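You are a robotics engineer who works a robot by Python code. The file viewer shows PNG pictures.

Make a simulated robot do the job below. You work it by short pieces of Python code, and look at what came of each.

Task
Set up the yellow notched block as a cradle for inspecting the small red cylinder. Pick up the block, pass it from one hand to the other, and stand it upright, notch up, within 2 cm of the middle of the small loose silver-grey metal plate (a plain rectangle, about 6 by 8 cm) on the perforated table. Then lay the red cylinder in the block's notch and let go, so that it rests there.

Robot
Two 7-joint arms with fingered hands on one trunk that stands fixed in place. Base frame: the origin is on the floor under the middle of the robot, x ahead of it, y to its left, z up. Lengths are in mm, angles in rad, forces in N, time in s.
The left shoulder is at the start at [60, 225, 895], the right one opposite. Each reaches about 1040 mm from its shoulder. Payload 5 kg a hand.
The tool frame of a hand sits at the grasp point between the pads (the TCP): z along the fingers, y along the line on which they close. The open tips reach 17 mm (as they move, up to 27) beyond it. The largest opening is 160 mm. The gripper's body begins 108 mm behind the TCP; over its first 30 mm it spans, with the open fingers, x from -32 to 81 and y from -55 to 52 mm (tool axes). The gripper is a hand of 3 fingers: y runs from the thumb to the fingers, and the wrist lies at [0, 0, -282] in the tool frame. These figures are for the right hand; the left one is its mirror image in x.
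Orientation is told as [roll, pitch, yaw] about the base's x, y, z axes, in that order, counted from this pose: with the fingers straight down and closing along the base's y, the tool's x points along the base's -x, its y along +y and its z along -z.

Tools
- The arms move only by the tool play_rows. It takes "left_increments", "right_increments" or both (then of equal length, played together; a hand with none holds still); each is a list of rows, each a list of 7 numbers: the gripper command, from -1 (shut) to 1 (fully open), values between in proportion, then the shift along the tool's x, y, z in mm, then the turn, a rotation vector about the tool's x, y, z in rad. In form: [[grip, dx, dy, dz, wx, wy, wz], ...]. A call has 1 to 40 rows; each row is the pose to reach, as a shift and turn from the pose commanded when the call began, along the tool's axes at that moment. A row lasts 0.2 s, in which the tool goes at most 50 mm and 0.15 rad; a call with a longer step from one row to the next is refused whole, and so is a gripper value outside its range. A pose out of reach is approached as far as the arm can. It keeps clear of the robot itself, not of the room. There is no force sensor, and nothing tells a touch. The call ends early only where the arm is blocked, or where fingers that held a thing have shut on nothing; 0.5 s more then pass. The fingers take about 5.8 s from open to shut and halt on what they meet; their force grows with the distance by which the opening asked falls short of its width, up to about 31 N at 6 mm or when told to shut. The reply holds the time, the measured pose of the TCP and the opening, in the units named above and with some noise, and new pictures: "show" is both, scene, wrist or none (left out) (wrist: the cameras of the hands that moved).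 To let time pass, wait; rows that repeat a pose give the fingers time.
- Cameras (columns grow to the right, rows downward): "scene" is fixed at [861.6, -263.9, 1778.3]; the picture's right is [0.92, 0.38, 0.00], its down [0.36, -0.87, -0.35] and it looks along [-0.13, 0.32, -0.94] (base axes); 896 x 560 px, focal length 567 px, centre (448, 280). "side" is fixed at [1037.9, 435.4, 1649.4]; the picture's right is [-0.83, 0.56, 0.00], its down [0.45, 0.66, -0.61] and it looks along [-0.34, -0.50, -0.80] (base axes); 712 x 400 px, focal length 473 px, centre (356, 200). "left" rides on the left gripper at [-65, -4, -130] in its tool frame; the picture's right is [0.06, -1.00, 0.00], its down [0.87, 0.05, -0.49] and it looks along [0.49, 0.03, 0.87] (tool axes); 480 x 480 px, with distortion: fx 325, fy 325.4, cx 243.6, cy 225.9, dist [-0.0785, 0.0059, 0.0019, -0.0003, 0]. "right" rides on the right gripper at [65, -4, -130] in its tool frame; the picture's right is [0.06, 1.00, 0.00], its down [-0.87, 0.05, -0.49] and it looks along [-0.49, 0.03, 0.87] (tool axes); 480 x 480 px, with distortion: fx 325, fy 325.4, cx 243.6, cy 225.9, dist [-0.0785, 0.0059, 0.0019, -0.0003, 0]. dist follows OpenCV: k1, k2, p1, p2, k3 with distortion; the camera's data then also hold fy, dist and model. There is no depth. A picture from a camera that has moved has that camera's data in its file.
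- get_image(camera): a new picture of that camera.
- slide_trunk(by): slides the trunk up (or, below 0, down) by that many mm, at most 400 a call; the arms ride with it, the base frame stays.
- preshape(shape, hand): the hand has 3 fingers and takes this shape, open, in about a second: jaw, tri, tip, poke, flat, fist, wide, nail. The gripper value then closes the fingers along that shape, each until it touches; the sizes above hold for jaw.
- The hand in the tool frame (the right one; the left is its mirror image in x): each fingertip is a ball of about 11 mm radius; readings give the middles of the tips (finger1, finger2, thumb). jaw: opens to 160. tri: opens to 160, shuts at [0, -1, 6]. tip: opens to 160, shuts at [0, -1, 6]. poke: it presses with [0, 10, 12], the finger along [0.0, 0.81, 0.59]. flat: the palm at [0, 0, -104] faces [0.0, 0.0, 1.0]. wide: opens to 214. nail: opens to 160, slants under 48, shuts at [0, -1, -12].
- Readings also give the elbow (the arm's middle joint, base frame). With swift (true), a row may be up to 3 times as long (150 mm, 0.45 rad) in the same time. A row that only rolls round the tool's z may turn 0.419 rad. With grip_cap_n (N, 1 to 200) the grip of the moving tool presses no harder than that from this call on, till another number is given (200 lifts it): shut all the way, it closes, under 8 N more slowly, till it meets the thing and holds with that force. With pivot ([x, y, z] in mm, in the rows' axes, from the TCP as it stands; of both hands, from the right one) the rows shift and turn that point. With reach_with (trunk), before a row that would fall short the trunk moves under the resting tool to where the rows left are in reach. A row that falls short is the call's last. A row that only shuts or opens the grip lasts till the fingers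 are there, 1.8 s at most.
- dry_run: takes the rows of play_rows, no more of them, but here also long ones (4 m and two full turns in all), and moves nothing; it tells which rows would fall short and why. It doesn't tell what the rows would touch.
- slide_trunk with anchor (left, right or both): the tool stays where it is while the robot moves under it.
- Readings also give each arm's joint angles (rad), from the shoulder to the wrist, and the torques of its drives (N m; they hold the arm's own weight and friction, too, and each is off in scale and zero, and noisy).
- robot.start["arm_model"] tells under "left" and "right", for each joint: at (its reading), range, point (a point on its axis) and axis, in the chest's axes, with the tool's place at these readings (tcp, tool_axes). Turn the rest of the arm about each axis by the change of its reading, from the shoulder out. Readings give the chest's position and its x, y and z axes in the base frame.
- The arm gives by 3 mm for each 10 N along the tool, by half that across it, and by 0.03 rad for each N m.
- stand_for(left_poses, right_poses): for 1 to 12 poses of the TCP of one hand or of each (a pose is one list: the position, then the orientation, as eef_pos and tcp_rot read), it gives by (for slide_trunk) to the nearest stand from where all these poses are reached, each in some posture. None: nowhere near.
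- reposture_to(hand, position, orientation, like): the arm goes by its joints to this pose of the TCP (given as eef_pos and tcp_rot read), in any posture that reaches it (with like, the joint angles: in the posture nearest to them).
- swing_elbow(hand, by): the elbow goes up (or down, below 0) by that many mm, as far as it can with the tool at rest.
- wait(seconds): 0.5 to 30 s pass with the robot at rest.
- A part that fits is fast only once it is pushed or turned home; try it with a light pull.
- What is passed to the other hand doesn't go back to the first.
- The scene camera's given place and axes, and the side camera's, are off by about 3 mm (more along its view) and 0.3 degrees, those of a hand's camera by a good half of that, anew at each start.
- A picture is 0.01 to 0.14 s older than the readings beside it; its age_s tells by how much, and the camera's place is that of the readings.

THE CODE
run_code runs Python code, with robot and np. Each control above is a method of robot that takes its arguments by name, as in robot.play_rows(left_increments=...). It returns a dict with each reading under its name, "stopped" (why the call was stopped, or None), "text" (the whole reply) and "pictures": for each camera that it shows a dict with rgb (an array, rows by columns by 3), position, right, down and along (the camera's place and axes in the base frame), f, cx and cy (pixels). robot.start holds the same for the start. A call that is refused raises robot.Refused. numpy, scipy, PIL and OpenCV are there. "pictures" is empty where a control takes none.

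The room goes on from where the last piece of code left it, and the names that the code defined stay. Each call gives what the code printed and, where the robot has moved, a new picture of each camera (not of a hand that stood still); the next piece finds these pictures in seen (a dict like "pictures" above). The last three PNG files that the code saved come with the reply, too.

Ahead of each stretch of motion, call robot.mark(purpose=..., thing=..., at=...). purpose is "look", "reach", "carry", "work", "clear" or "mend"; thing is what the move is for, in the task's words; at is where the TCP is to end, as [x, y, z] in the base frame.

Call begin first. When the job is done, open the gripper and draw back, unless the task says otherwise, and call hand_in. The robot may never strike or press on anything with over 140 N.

Request:
begin()

```text
The code runs in /workdir/runs/start0.
time_s: 0.0
left_eef_pos: [546.5, 207.1, 1142.5]
left_tcp_rot: [0.0, 0.001, 0.0]
left_finger_gap: 159.9
left_shape: jaw
left_fingertips: [[-15.2, 90.7, 6.0], [15.3, 90.9, 6.3], [0.1, -92.5, 5.4]]
left_joint angles: [-0.51, 0.429, -0.236, 0.845, -1.309, 2.585, 0.719]
left_joint torques: [-6.4, -20.6, 3.95, -10.02, 0.16, -0.28, -0.17]
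left_elbow: [239.9, 259.7, 1257.1]
right_eef_pos: [612.6, -201.0, 1095.6]
right_tcp_rot: [0.0, 0.0, -0.002]
right_finger_gap: 159.8
right_shape: jaw
right_fingertips: [[14.9, 90.1, 7.2], [-15.1, 90.3, 7.3], [0.5, -92.5, 5.3]]
right_joint angles: [-0.38, 0.579, -0.129, 0.728, -1.251, 2.48, -2.356]
right_joint torques: [-8.61, -22.8, 3.41, -7.08, 0.27, 0.14, -0.08]
right_elbow: [296.3, -247.8, 1221.1]
trunk travel left (down, up): [-283.0, 307.0]
chest position: [0.0, 1.1, 893.9]
chest axes: [[1.0, 0.0, -0.0001], [0.0, 1.0, 0.0], [0.0001, 0.0, 1.0]]
at 0 s; pictures: scene, right, left, side
```

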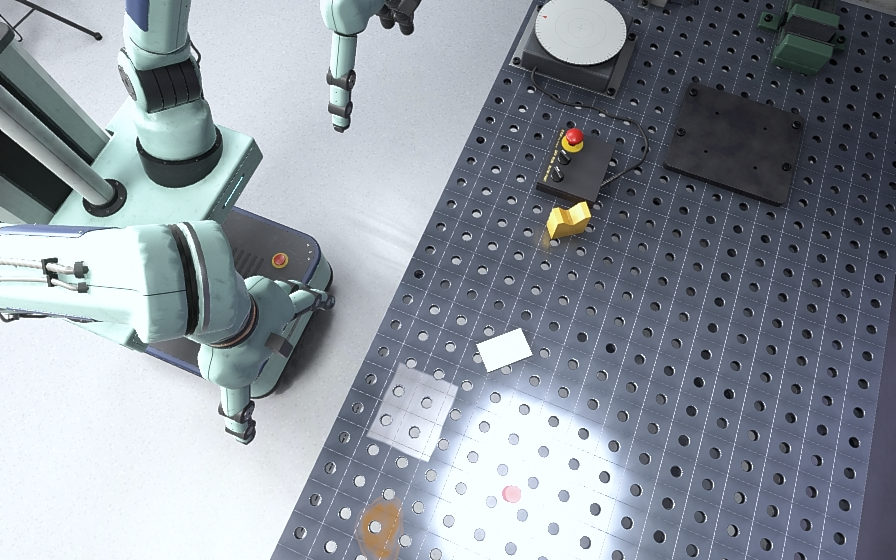

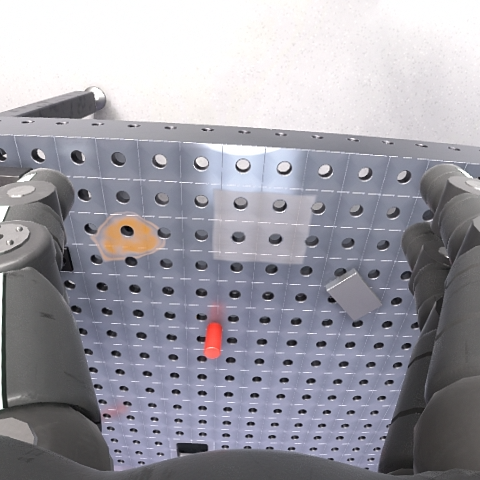

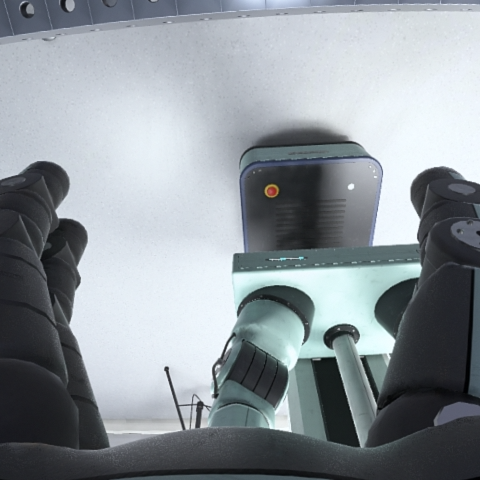

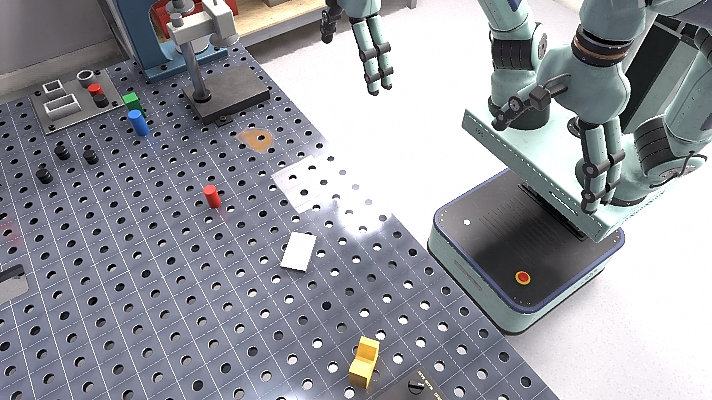

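```python
import numpy as np, cv2
from PIL import Image
S=robot.start
print(S.keys())
for k,v in S['pictures'].items():
    print(k,{a:(b if a!='rgb' else b.shape) for a,b in v.items()})
print(S['arm_model'])
def crop(p,box,s,name,interp=cv2.INTER_CUBIC):
    im=p['rgb'] if isinstance(p,dict) else p
    x0,y0,x1,y1=box
    c=cv2.resize(np.ascontiguousarray(im[y0:y1,x0:x1]),None,fx=s,fy=s,interpolation=interp)
    Image.fromarray(c.astype(np.uint8)).save(name)
P=S['pictures']
crop(P['scene'],(530,185,610,255),12,'a.png')
crop(P['side'],(330,325,400,400),12,'b.png')
crop(P['right'],(180,250,400,380),5,'c.png')
```

```text
dict_keys(['stopped', 'text', 'time_s', 'left_eef_pos', 'left_tcp_rot', 'left_finger_gap', 'left_shape', 'left_fingertips', 'left_joint angles', 'left_joint torques', 'left_elbow', 'right_eef_pos', 'right_tcp_rot', 'right_finger_gap', 'right_shape', 'right_fingertips', 'right_joint angles', 'right_joint torques', 'right_elbow', 'trunk travel left (down, up)', 'chest position', 'chest axes', 'pictures', 'arm_model'])
scene {'position': array([ 861.6, -263.9, 1778.3]), 'right': array([0.9237, 0.383 , 0.    ]), 'down': array([ 0.3592, -0.8663, -0.3472]), 'along': array([-0.133 ,  0.3207, -0.9378]), 'f': 567.2, 'cx': 448.0, 'cy': 280.0, 'age_s': 0.044, 'rgb': (560, 896, 3)}
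right {'position': array([ 547.7, -206. , 1225.3]), 'right': array([-6.010e-02,  9.982e-01,  9.000e-04]), 'down': array([0.8685, 0.0519, 0.493 ]), 'along': array([ 0.4921,  0.0304, -0.87  ]), 'f': 325.0, 'cx': 243.6, 'cy': 225.9, 'fy': 325.4, 'dist': array([-0.0785,  0.0059,  0.0019, -0.0003,  0.    ]), 'model': 'radial', 'age_s': 0.03, 'rgb': (480, 480, 3)}
left {'position': array([ 612.5,  203.6, 1273. ]), 'right': array([-6.260e-02, -9.981e-01, -1.000e-04]), 'down': array([-0.8694,  0.0545,  0.4911]), 'along': array([-0.4902,  0.0308, -0.8711]), 'f': 325.0, 'cx': 243.6, 'cy': 225.9, 'fy': 325.4, 'dist': array([-0.0785,  0.0059,  0.0019, -0.0003,  0.    ]), 'model': 'radial', 'age_s': 0.054, 'rgb': (480, 480, 3)}
side {'position': array([1037.9,  435.4, 1649.4]), 'right': array([-0.8259,  0.5638,  0.    ]), 'down': array([ 0.4482,  0.6567, -0.6065]), 'along': array([-0.3419, -0.5009, -0.7951]), 'f': 472.8, 'cx': 356.0, 'cy': 200.0, 'age_s': 0.042, 'rgb': (400, 712, 3)}
{'left': {'at': [-0.50964, 0.4297, -0.23649, 0.84491, -1.3097, 2.58536, 0.71838], 'range': [[-2.25147, 2.25147], [-1.46608, 2.05949], [-2.56563, 2.56563], [0.03491, 2.56563], [-2.86234, 2.86234], [-2.86234, 2.86234], [-3.00197, 3.00197]], 'point': [[59.9, 166.3, -160.3], [59.9, 224.8, 0.1], [103.7, 239.4, 111.4], [240.4, 259.6, 359.3], [330.3, 251.6, 437.8], [547.5, 207.6, 530.7], [547.5, 207.6, 460.7]], 'axis': [[-0.0001, 0.3429, 0.9394], [0.4879, 0.82, -0.2993], [-0.3636, -0.1208, -0.9237], [0.2885, 0.9282, -0.2349], [-0.9038, 0.183, -0.3868], [-0.652, 0.57, 0.5001], [-0.0002, 0.0, 1.0]], 'slides': [False, False, False, False, False, False, False], 'tcp': [547.5, 207.6, 249.0], 'tool_axes': [[-1.0, 0.0, -0.0002], [0.0, 1.0, 0.0], [0.0002, 0.0, -1.0]]}, 'right': {'at': [-0.38135, 0.57997, -0.12985, 0.72833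, -1.25175, 2.47959, -2.3555], 'range': [[-2.25147, 2.25147], [-1.46608, 2.05949], [-2.56563, 2.56563], [0.03491, 2.56563], [-2.86234, 2.86234], [-2.86234, 2.86234], [-3.00197, 3.00197]], 'point': [[59.9, -166.3, -160.3], [59.9, -224.8, 0.1], [121.2, -236.3, 103.2], [296.0, -248.9, 326.5], [389.9, -242.6, 400.2], [612.0, -201.6, 482.4], [612.0, -201.6, 412.4]], 'axis': [[0.0001, 0.3429, -0.9394], [-0.3722, 0.8719, 0.3182], [0.5086, -0.0952, 0.8557], [-0.2685, 0.9267, 0.2628], [0.9241, 0.1708, 0.3419], [0.6128, 0.6123, -0.4995], [0.0005, 0.0006, -1.0]], 'slides': [False, False, False, False, False, False, False], 'tcp': [612.1, -201.4, 200.6], 'tool_axes': [[-1.0, 0.0012, -0.0005], [0.0012, 1.0, 0.0006], [0.0005, 0.0006, -1.0]]}}
at 0 s; pictures: a.png, b.png, c.png
```

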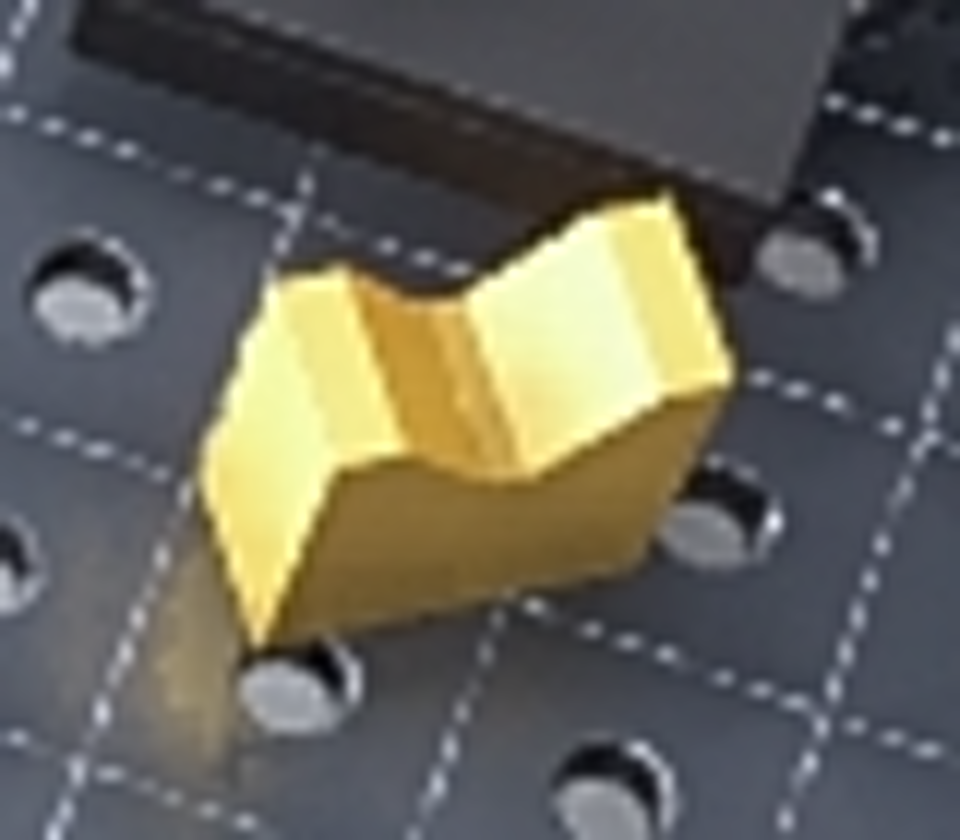

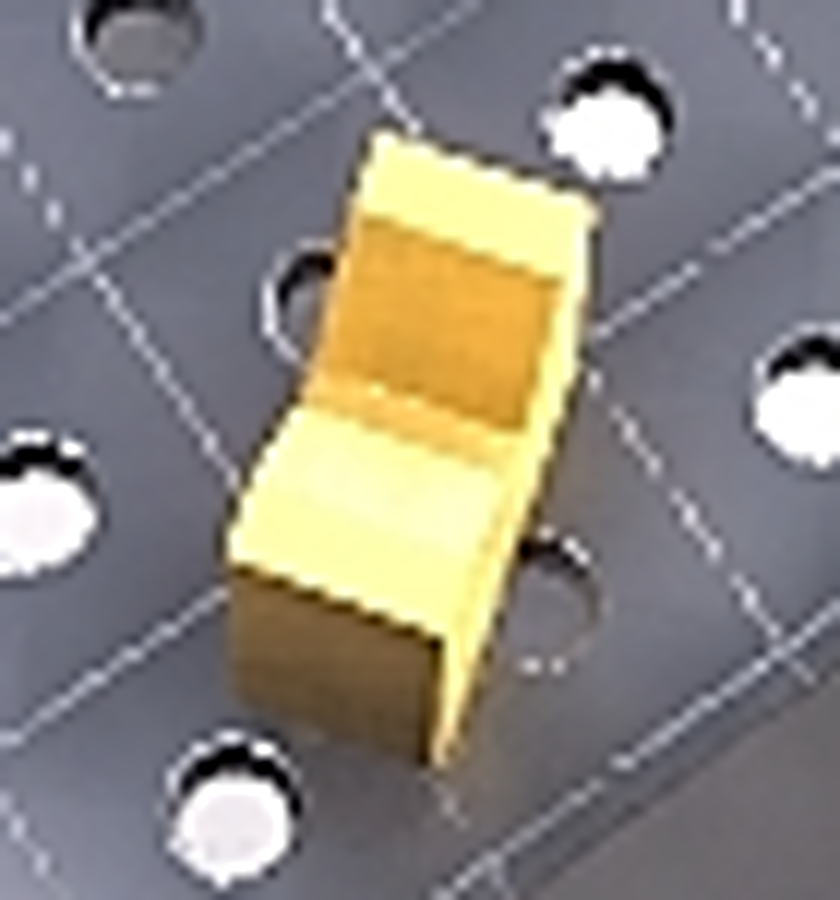

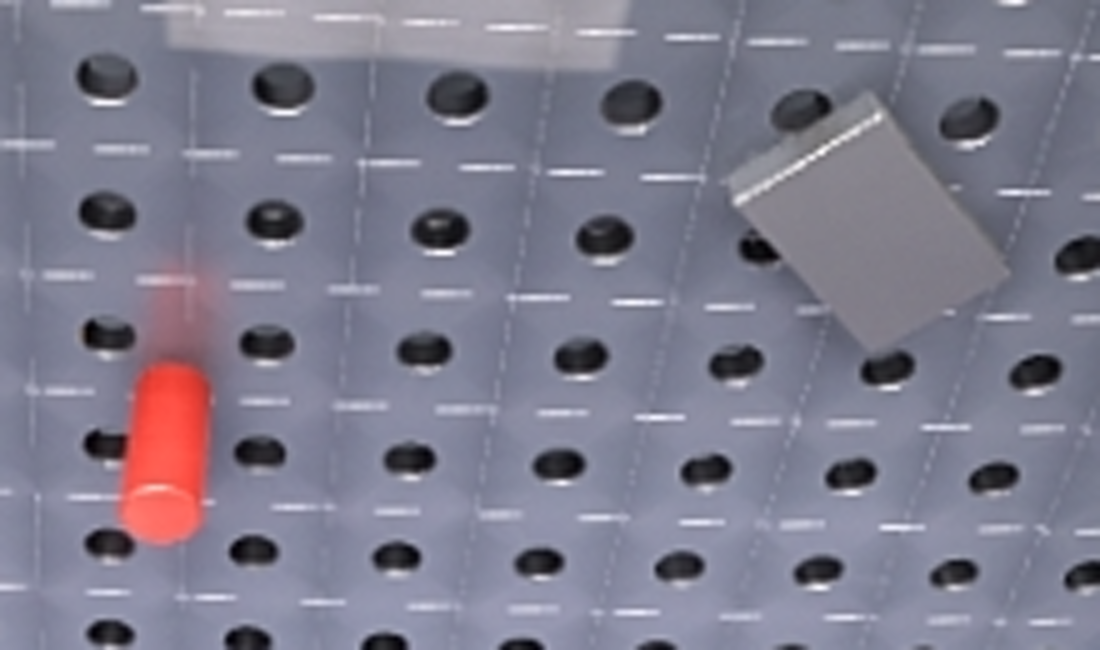

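```python
def ray(p,u,v):
    if 'dist' in p:
        K=np.array([[p['f'],0,p['cx']],[0,p['fy'],p['cy']],[0,0,1]])
        x,y=cv2.undistortPoints(np.array([[[u,v]]],float),K,np.array(p['dist']))[0,0]
    else:
        x=(u-p['cx'])/p['f'];y=(v-p['cy'])/p['f']
    d=np.array(p['right'])*x+np.array(p['down'])*y+np.array(p['along'])
    return np.array(p['position'],float),d/np.linalg.norm(d)
def proj(p,X):
    X=np.atleast_2d(np.array(X,float))-p['position']
    c=np.stack([X@p['right'],X@p['down'],X@p['along']],1)
    if 'dist' in p:
        K=np.array([[p['f'],0,p['cx']],[0,p['fy'],p['cy']],[0,0,1]])
        return cv2.projectPoints(c,np.zeros(3),np.zeros(3),K,np.array(p['dist']))[0][:,0]
    return np.stack([c[:,0]/c[:,2]*p['f']+p['cx'],c[:,1]/c[:,2]*p['f']+p['cy']],1)
def tri(*obs):
    A=np.zeros((3,3));b=np.zeros(3);rs=[ray(*o) for o in obs]
    for o,d in rs:
        M=np.eye(3)-np.outer(d,d);A+=M;b+=M@o
    X=np.linalg.solve(A,b)
    return X,[np.linalg.norm((np.eye(3)-np.outer(d,d))@(X-o)) for o,d in rs]
def onz(p,u,v,z):
    o,d=ray(p,u,v);return o+d*(z-o[2])/d[2]
np.set_printoptions(precision=2,suppress=True,linewidth=160)
sc=lambda x,y:(P['scene'],530+x/12-.5,185+y/12-.5)
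sd=lambda x,y:(P['side'],330+x/12-.5,325+y/12-.5)
for a,b in [((335,470),(378,130)),((272,280),(600,205)),((668,192),(445,635)),((735,378),(228,560))]:
    print(tri(sc(*a),sd(*b)))
crop(P['scene'],(465,315,545,385),12,'a.png')
crop(P['side'],(265,220,335,285),12,'b.png')
im=np.hstack([cv2.resize(P['side']['rgb'][175:220,190:235],None,fx=12,fy=12,interpolation=cv2.INTER_CUBIC),cv2.resize(P['scene']['rgb'][470:515,490:535],None,fx=12,fy=12,interpolation=cv2.INTER_CUBIC)])
Image.fromarray(im).save('c.png')
```

```text
(array([869.22, 199.95, 907.55]), [np.float64(1.6236784580262), np.float64(1.623678458026294)])
(array([850.93, 225.18, 907.65]), [np.float64(1.942092582211981), np.float64(1.9420925822120856)])
(array([899.7 , 259.82, 908.12]), [np.float64(1.1364566443582982), np.float64(1.13645664435848)])
(array([917.4 , 235.9 , 906.72]), [np.float64(1.4320994203992765), np.float64(1.4320994203990693)])
at 0 s; pictures: a.png, b.png, c.png
```

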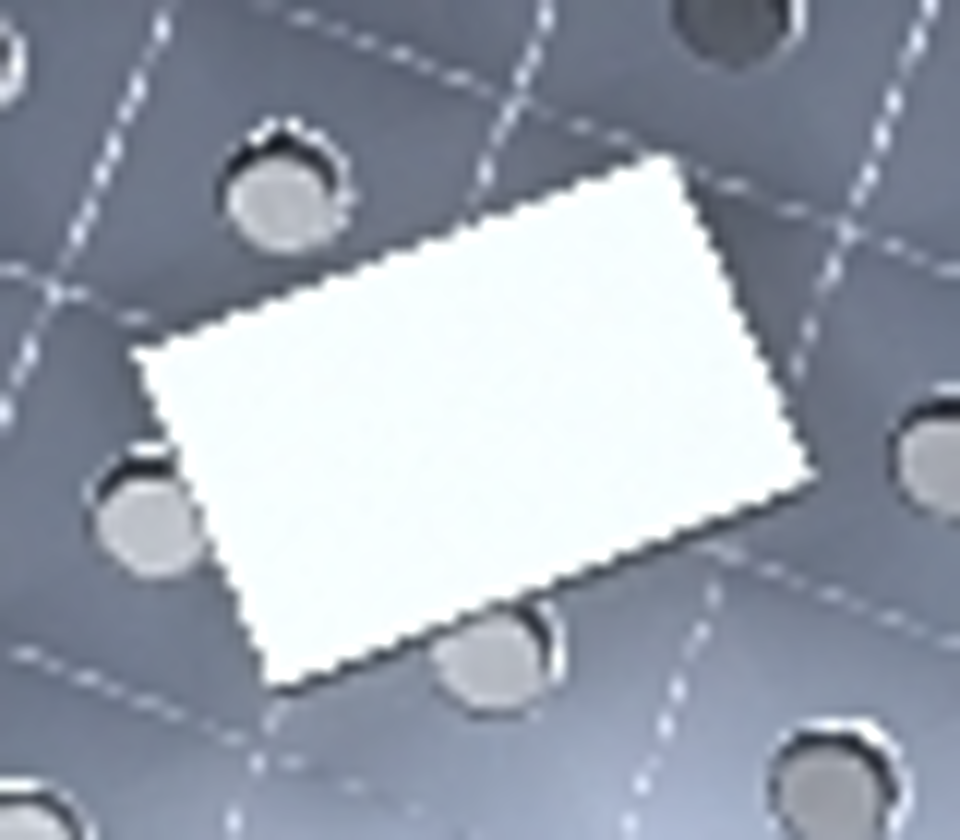

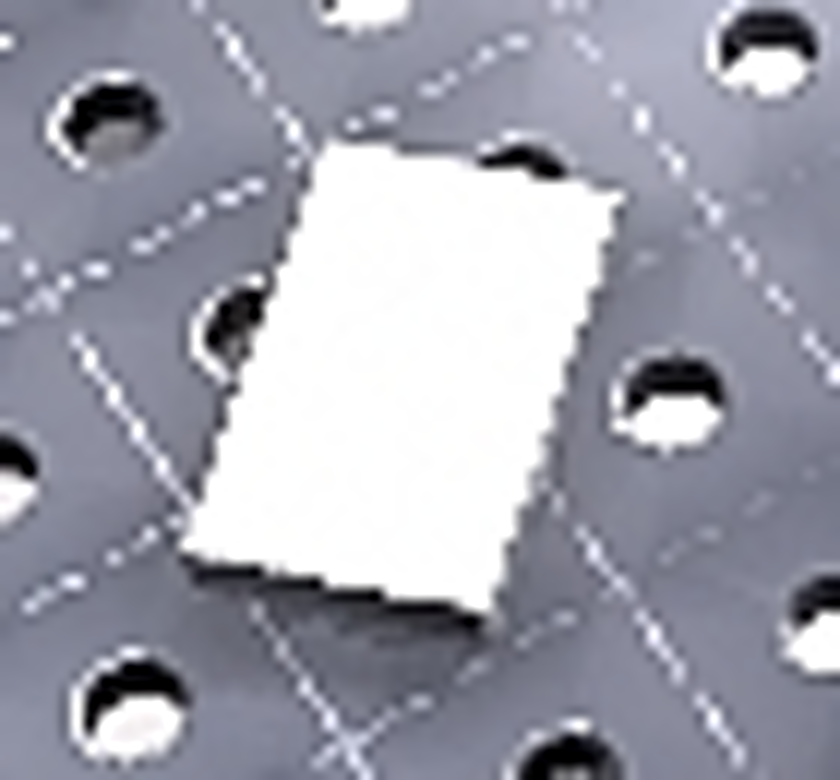

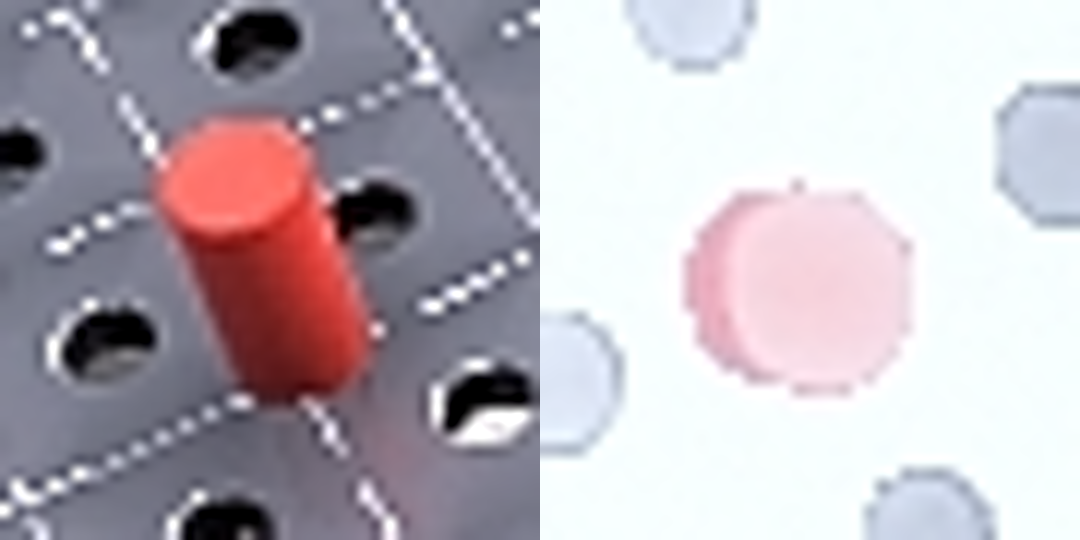

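```python
s2=lambda x,y:(P['scene'],465+x/12-.5,315+y/12-.5)
d2=lambda x,y:(P['side'],265+x/12-.5,220+y/12-.5)
r2=lambda x,y:(P['right'],180+x/5-.5,250+y/5-.5)
for a,b,c in [((130,350),(625,190),(882,115)),((670,150),(488,612),(1010,272)),((815,475),(182,550),(868,355)),((272,692),(325,140),(735,203))]:
    print(tri(s2(*a),d2(*b),r2(*c)), tri(s2(*a),d2(*b))[0], tri(s2(*a),r2(*c))[0])
print('cyl top',tri((P['side'],190+235/12-.5,175+177/12-.5),(P['scene'],490+(822-540)/12-.5,470+290/12-.5),r2(162,514)))
print('block bottom',tri(sc(200,460),sd(585,345)), )
for z in (845,850,855,860):
    print(z,onz(*sc(258,650),z),onz(*sc(645,565),z),onz(*sd(440,770),z),onz(*sd(232,690),z))
```

```text
(array([815.63, -33.39, 863.65]), [np.float64(3.9459680396980747), np.float64(2.8461313665611545), np.float64(2.595767033297218)]) [814.18 -35.17 857.28] [815.84 -35.36 866.79]
(array([874.11,  21.53, 862.41]), [np.float64(3.401188921015849), np.float64(2.4970188296469953), np.float64(2.020441408691451)]) [873.42  20.35 857.52] [874.58  20.13 864.06]
(array([908.49, -14.72, 863.8 ]), [np.float64(3.139058277479053), np.float64(2.582309700083815), np.float64(2.011374482589789)]) [907.83 -15.95 858.68] [908.76 -16.19 865.82]
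(array([850.81, -69.65, 862.92]), [np.float64(4.218335704281692), np.float64(1.9362102379265063), np.float64(3.080041738735628)]) [849.91 -72.17 856.87] [850.93 -70.79 864.88]
cyl top (array([ 948.79, -229.85,  900.11]), [np.float64(3.2064518392704517), np.float64(3.1140678632289545), np.float64(1.6848827486213847)])
block bottom (array([850.13, 224.26, 850.45]), [np.float64(1.9758398188480688), np.float64(1.9758398188477895)])
845 [870.36 199.82 845.  ] [919.76 235.53 845.  ] [897.66 259.55 845.  ] [915.23 234.68 845.  ]
850 [870.31 197.33 850.  ] [919.45 232.85 850.  ] [898.53 260.64 850.  ] [916.   235.93 850.  ]
855 [870.26 194.85 855.  ] [919.14 230.18 855.  ] [899.41 261.73 855.  ] [916.76 237.18 855.  ]
860 [870.22 192.36 860.  ] [918.83 227.5  860.  ] [900.28 262.83 860.  ] [917.52 238.42 860.  ]
at 0 s; pictures: none, as the robot has not moved
```

```python
def rect(p,z,xr,yr,s):
    xs=np.arange(xr[0],xr[1],1/s);ys=np.arange(yr[1],yr[0],-1/s)
    X,Y=np.meshgrid(xs,ys)
    uv=proj(p,np.stack([X.ravel(),Y.ravel(),np.full(X.size,z)],1)).astype(np.float32)
    return cv2.remap(p['rgb'],uv[:,0].reshape(X.shape),uv[:,1].reshape(X.shape),cv2.INTER_CUBIC)
Image.fromarray(np.hstack([rect(P[k],850,(650,1150),(-450,450),1) for k in ('scene','side','right')])).save('a.png')
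```

```text
at 0 s; pictures: a.png
```

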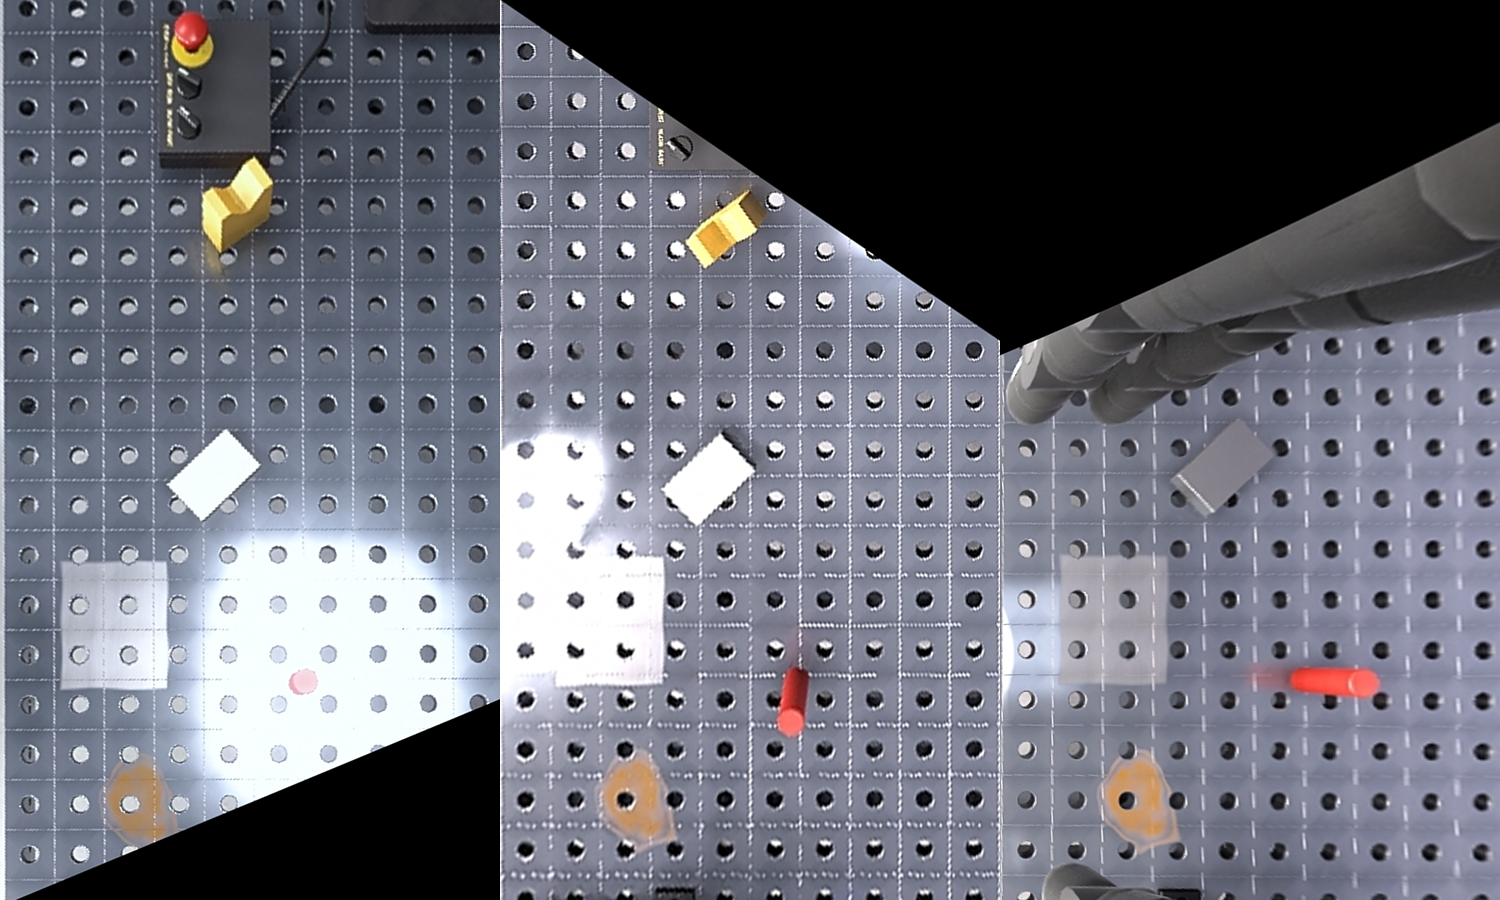

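```python
from scipy.optimize import least_squares
from scipy.spatial.transform import Rotation as Ro
from scipy import ndimage as ndi
def find_hole(p,x,y,z=850,R=8.6,srch=9,s=3):
    h=R+srch+5
    uv=proj(p,[[x-h,y-h,z],[x+h,y+h,z],[x-h,y+h,z],[x+h,y-h,z]])
    H,W=p['rgb'].shape[:2]
    c=np.array([x,y,z])-p['position']
    if c@p['along']/np.linalg.norm(c)<0.65: return None
    if (uv<0).any() or (uv[:,0]>W-1).any() or (uv[:,1]>H-1).any(): return None
    im=rect(p,z,(x-h,x+h),(y-h,y+h),s).astype(np.float32).mean(2)
    im=ndi.gaussian_filter(im,1.5)
    gy,gx=np.gradient(im);m=np.hypot(gx,gy)+1e-6
    w=np.tanh(m/3)
    c2=(gx*gx-gy*gy)/m**2*w;s2_=2*gx*gy/m**2*w
    n=int((R+3)*s);yy,xx=np.mgrid[-n:n+1,-n:n+1]/s;r=np.hypot(xx,yy)+1e-6
    k=np.exp(-(r-R)**2/(2*1.0**2));k/=k.sum()
    sc_=cv2.filter2D(c2,-1,(k*(xx*xx-yy*yy)/r**2).astype(np.float32))+cv2.filter2D(s2_,-1,(k*2*xx*yy/r**2).astype(np.float32))
    a=int((h-srch)*s);b=int((h+srch)*s)
    sub=sc_[a:b,a:b];i,j=np.unravel_index(sub.argmax(),sub.shape)
    X=np.array([x-h+(j+a)/s,y+h-(i+a)/s,z])
    return proj(p,X)[0],sub.max(),X
def holes(p,x0=677,y0=-1,thr=.45,**kw):
    out=[]
    for i in range(0,14):
        for j in range(-12,14):
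            r=find_hole(p,x0+50*i,y0+50*j,**kw)
            if r is not None and r[1]>thr: out.append((i,j,*r[0]))
    return np.array(out)
HO={k:holes(P[k]) for k in ('scene','side','right')}
HO['right']=HO['right'][HO['right'][:,0]<8]
print({k:len(v) for k,v in HO.items()})
def adj(p,d):
    q=dict(p);R=Ro.from_rotvec(d[3:6]).as_matrix()
    q['position']=p['position']+d[:3]
    for a in('right','down','along'):q[a]=R@p[a]
    return q
def grid(g,ij):
    c,s=np.cos(g[3]),np.sin(g[3]);a=50*ij[:,0];b=50*ij[:,1]
    return np.stack([g[0]+c*a-s*b,g[1]+s*a+c*b,np.full(len(a),g[2])],1)
def res(x):
    r=[]
    for n,k in enumerate(('scene','side','right')):
        d=x[4+6*n:10+6*n]
        e=(proj(adj(P[k],d),grid(x[:4],HO[k]))-HO[k][:,2:]).ravel()
        e=np.sign(e)*np.sqrt(np.log1p((e/.5)**2))*.5
        r.append(e/1.0)
        f=.6 if k=='right' else 1
        r.append(d[:3]/(3*f));r.append(d[3:]/(.005*f))
    return np.concatenate(r)
x0=np.r_[677,-1,850,0,np.zeros(18)]
sol=least_squares(res,x0,x_scale=np.r_[1,1,1,.001,np.tile([1,1,1,.001,.001,.001],3)])
print(sol.x[:3],sol.x[3]);
C={}
for n,k in enumerate(('scene','side','right')):
    d=sol.x[4+6*n:10+6*n];C[k]=d
    e=proj(adj(P[k],d),grid(sol.x[:4],HO[k]))-HO[k][:,2:]
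    print(k,d[:3],np.degrees(d[3:]),np.median(np.abs(e)))
P0=P;P={k:adj(P0[k],C[k]) for k in C}
for a,b,c in [((130,350),(625,190),(882,115)),((670,150),(488,612),(1010,272)),((815,475),(182,550),(868,355)),((272,692),(325,140),(735,203))]:
    print(tri(s2(*a),d2(*b),r2(*c)), tri(s2(*a),d2(*b))[0], tri(s2(*a),r2(*c))[0])
print('cyl top',tri((P['side'],190+235/12-.5,175+177/12-.5),(P['scene'],490+(822-540)/12-.5,470+290/12-.5),r2(162,514)))
for a,b in [((335,470),(378,130)),((272,280),(600,205)),((668,192),(445,635)),((735,378),(228,560))]:
    print(tri(sc(*a),sd(*b)))
```

```text
{'scene': 213, 'side': 191, 'right': 83}
[675.36  -0.41 849.01] -0.0009247009840366843
scene [-2.85  0.9   2.5 ] [ 0.15  0.03 -0.27] 0.15157351553170884
side [-0.3  -0.16  3.23] [ 0.06 -0.14 -0.03] 0.11264306340893881
right [ 1.14 -0.27 -2.06] [-0.18  0.24  0.1 ] 0.11467952815820581
(array([814.45, -32.79, 862.59]), [np.float64(0.4475917777123786), np.float64(0.5824867540641998), np.float64(0.8240275672712238)]) [814.03 -32.61 861.77] [814.17 -33.49 864.  ]
(array([873.18,  22.19, 860.7 ]), [np.float64(0.8428294413114155), np.float64(0.34383736071341015), np.float64(0.7292738881395292)]) [873.29  22.65 862.05] [873.68  22.66 859.74]
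(array([907.56, -14.18, 862.11]), [np.float64(0.7338086685782875), np.float64(0.057577311346512075), np.float64(0.7315735441531025)]) [907.53 -13.7  862.97] [907.64 -14.12 861.97]
(array([849.59, -69.14, 861.86]), [np.float64(0.7138295987006961), np.float64(0.6600440629747101), np.float64(0.7213607210714787)]) [849.57 -69.65 861.13] [849.   -69.25 862.55]
cyl top (array([ 947.36, -229.45,  899.23]), [np.float64(0.23773859860222457), np.float64(0.29157900410299287), np.float64(0.11862631943202585)])
(array([869.58, 201.8 , 912.66]), [np.float64(0.032690194444643904), np.float64(0.032690194444747626)])
(array([851.41, 227.01, 912.92]), [np.float64(0.3682818433325556), np.float64(0.3682818433321404)])
(array([900.15, 261.46, 913.44]), [np.float64(0.3052855479163423), np.float64(0.3052855479164546)])
(array([917.73, 237.56, 911.88]), [np.float64(0.030730363025302458), np.float64(0.03073036302525624)])
at 0 s; pictures: none, as the robot has not moved
```

```python
def avg(cam,n=6):
    ps=[robot.get_image(camera=cam)['pictures'][cam] for _ in range(n)]
    q=dict(ps[0]);q['rgb']=np.mean([p['rgb'] for p in ps],0).round().astype(np.uint8)
    for a in('position','right','down','along'):q[a]=np.mean([p[a] for p in ps],0)
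    return q
A={k:adj(avg(k,4),C[k]) for k in('scene','side')}
Bc=np.array([884.7,232,849.3]);th=np.radians(35.9)
U=np.array([np.cos(th),np.sin(th),0]);T=np.array([-np.sin(th),np.cos(th),0]);Z=np.array([0,0,1.])
def planeimg(p,o,a,b,ar,br,s):
    aa,bb=np.meshgrid(np.arange(ar[0],ar[1],1/s),np.arange(br[1],br[0],-1/s))
    X=o+aa.reshape(-1,1)*a+bb.reshape(-1,1)*b
    uv=proj(p,X).astype(np.float32)
    im=cv2.remap(p['rgb'],uv[:,0].reshape(aa.shape),uv[:,1].reshape(aa.shape),cv2.INTER_CUBIC).copy()
    for v in range(int(np.ceil(ar[0]/10))*10,ar[1],10):
        for w in range(int(np.ceil(br[0]/10))*10,br[1],10):
            cv2.circle(im,(int((v-ar[0])*s),int((br[1]-w)*s)),2,(255,0,0),-1)
    return im
Image.fromarray(planeimg(A['scene'],Bc-15*T,U,Z,(-40,40),(-10,80),10)).save('a.png')
crop(A['side'],(0,0,400,320),3.5,'b.png')
crop(A['side'],(460,0,712,240),5,'c.png')
```

```text
at 0 s; pictures: a.png, b.png, c.png
```

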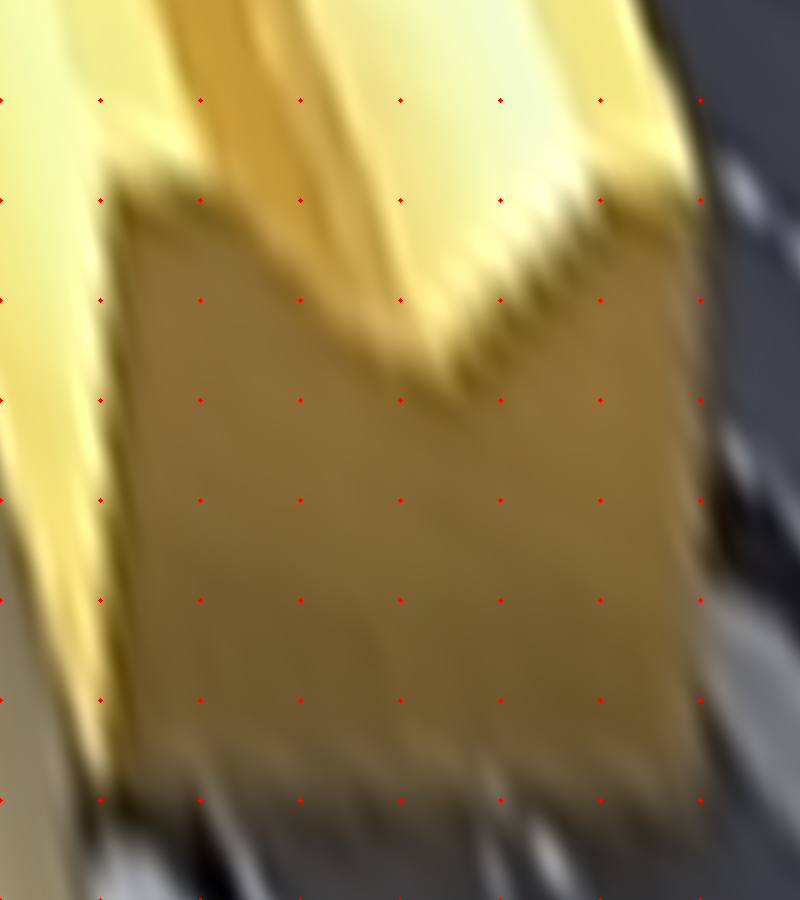

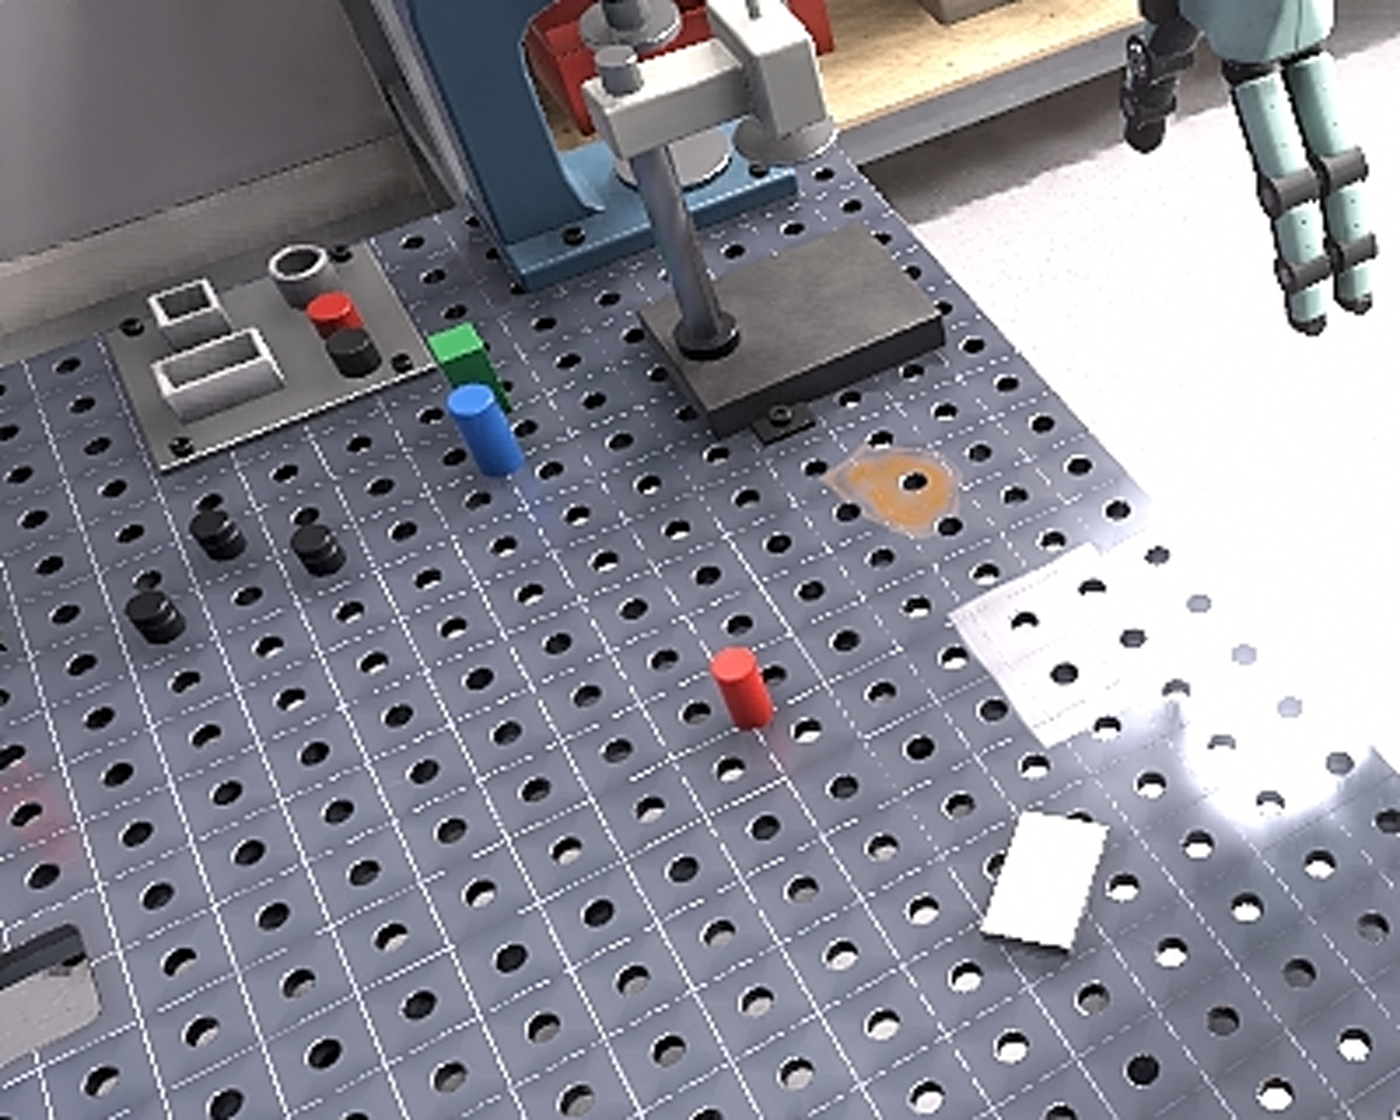

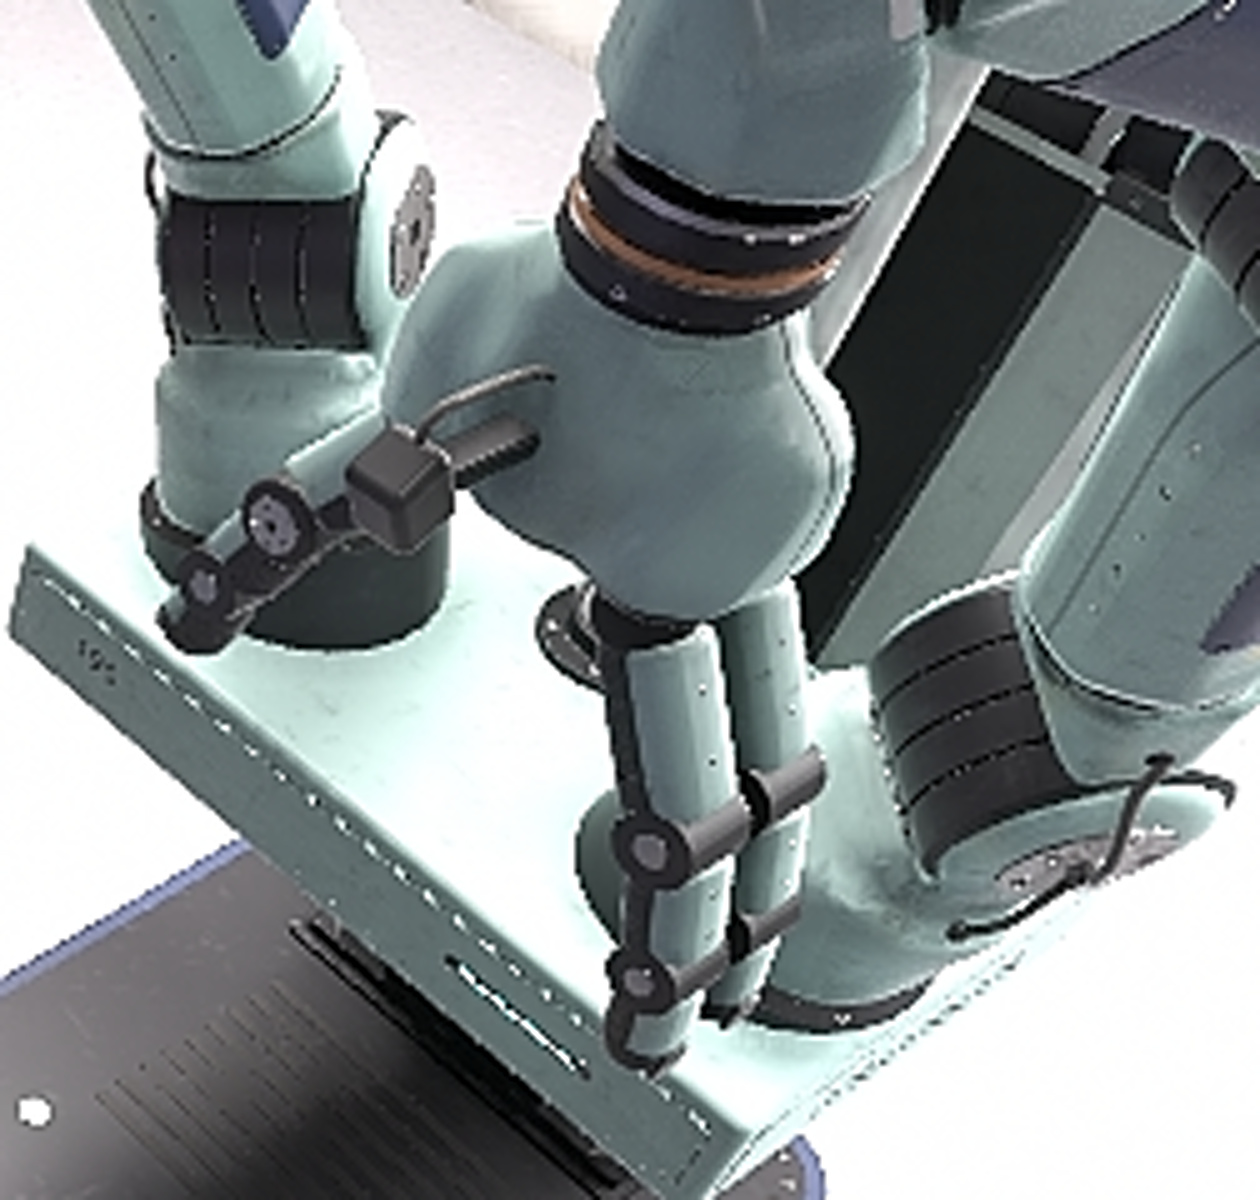

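```python
R0=np.diag([-1.,1,-1]);rad=np.radians
def Rrpy(r): return Ro.from_euler('xyz',r).as_matrix()@R0
def rpy(R): return Ro.from_matrix(R@R0.T).as_euler('xyz')
def Rz(a): return Ro.from_euler('z',a,degrees=True).as_matrix()
def Ry(a): return Ro.from_euler('y',a,degrees=True).as_matrix()
def Rx(a): return Ro.from_euler('x',a,degrees=True).as_matrix()
def ori(head,tilt,roll=0): return Rz(head)@Ry(-tilt)@R0@Rz(roll)
def H(p,R):
    M=np.eye(4);M[:3,:3]=R;M[:3,3]=p;return M
def Tz(d): return H([0,0,d],np.eye(3))
def sh(M,v):
    M=M.copy();M[:3,3]+=v;return M
inv=np.linalg.inv
def meas(r,h): return H(r[h+'_eef_pos'],Rrpy(r[h+'_tcp_rot']))
def p6(M): return [float(v) for v in np.r_[M[:3,3],rpy(M[:3,:3])]]
cmd={h:meas(S,h) for h in('left','right')}
def g_of(gap): return float(np.clip(gap/80-1,-1,1))
def row(M0,M,g):
    D=inv(M0)@M
    return [float(g)]+[float(v) for v in np.r_[D[:3,3],Ro.from_matrix(D[:3,:3]).as_rotvec()]]
# block frame: x length, y thickness, z up, origin bottom centre
B0=H([884.7,232,849.7],Rz(35.9))
tL,tR=30,63
GL=H([10,0,40],ori(0,tL))@Tz(-12)
GR=H([0,0,30],ori(90,tR))@Tz(-15)
PL=np.array([861.2,-23.5,862])
BH=H([720,30,990],Rz(-60))
BP=H(PL,Rz(-118))
CY=np.array([947.4,-229.5,849.5])
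al=57
Lpick=B0@GL;Lh=BH@GL;Rh=BH@GR;Rpl=BP@GR
Cp=H(CY+[0,0,33],ori(0,al))@Tz(-14)
Cl=H(PL+[0,0,74],ori(-28,90-al,180))@Tz(-11)
print(robot.stand_for(left_poses=[p6(Lpick),p6(Lh)],right_poses=[p6(x) for x in(Rh,Rpl,Cp,Cl)])['text'])
for nm,M,s in(('Lpick',Lpick,1),('Lh',Lh,1),('Rh',Rh,-1),('Rpl',Rpl,-1),('Cp',Cp,-1),('Cl',Cl,-1)):
    w=(M@Tz(-282))[:3,3];print(nm,M[:3,3],w,[round(np.linalg.norm(w-[60,225*s,z])) for z in(895,950,1000,1050,1100)])
r=robot.dry_run(left_increments=[row(cmd['left'],M,0) for M in(Lpick@Tz(-70),Lpick,sh(Lpick,[-10,0,50]),Lh,Lh@Tz(-100))]);print(r)
r=robot.dry_run(right_increments=[row(cmd['right'],M,0) for M in(Rh@Tz(-70),Rh,sh(Rpl,[0,0,40]),Rpl,Rpl@Tz(-80),Cp@Tz(-70),Cp)]);print(r['text'])
```

```text
by: 300.0
Lpick [887.94 234.35 900.09] [ 773.72  151.67 1144.31] [760, 743, 732, 724, 719]
Lh [ 722.     26.54 1040.39] [ 651.5   148.65 1284.61] [712, 684, 661, 641, 624]
Rh [ 708.43   23.32 1026.81] [ 490.82 -102.31 1154.84] [518, 493, 474, 460, 451]
Rpl [849.4  -17.23 898.81] [ 627.55  100.74 1026.84] [668, 659, 655, 655, 658]
Cp [ 935.66 -229.5   890.12] [ 699.15 -229.5  1043.71] [656, 646, 641, 639, 642]
Cl [855.91 -20.69 945.23] [ 720.3    51.42 1181.73] [771, 752, 739, 728, 720]
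{'stopped': None, 'text': 'left hand would fall short: row 3 (row 3: the arm is stretched; short by 43.0 mm and 0.0 rad; another posture of the arm reaches the last pose; with reach_with the robot looks for a place from which the rows are in reach)\nleft fingertips at the last pose, as now bent (base frame): [[785.0, 102.0, 1130.0], [772.0, 124.0, 1115.0], [620.0, 22.0, 1124.0]]', 'left hand would fall short': 'row 3 (row 3: the arm is stretched; short by 43.0 mm and 0.0 rad; another posture of the arm reaches the last pose; with reach_with the robot looks for a place from which the rows are in reach)', 'left fingertips at the last pose, as now bent (base frame)': [[785.0, 102.0, 1130.0], [772.0, 124.0, 1115.0], [620.0, 22.0, 1124.0]], 'pictures': {}}
every row is in reach
right fingertips at the last pose, as now bent (base frame): [[933.0, -140.0, 873.0], [949.0, -140.0, 899.0], [940.0, -322.0, 887.0]]
at 0 s; pictures: scene, side
```

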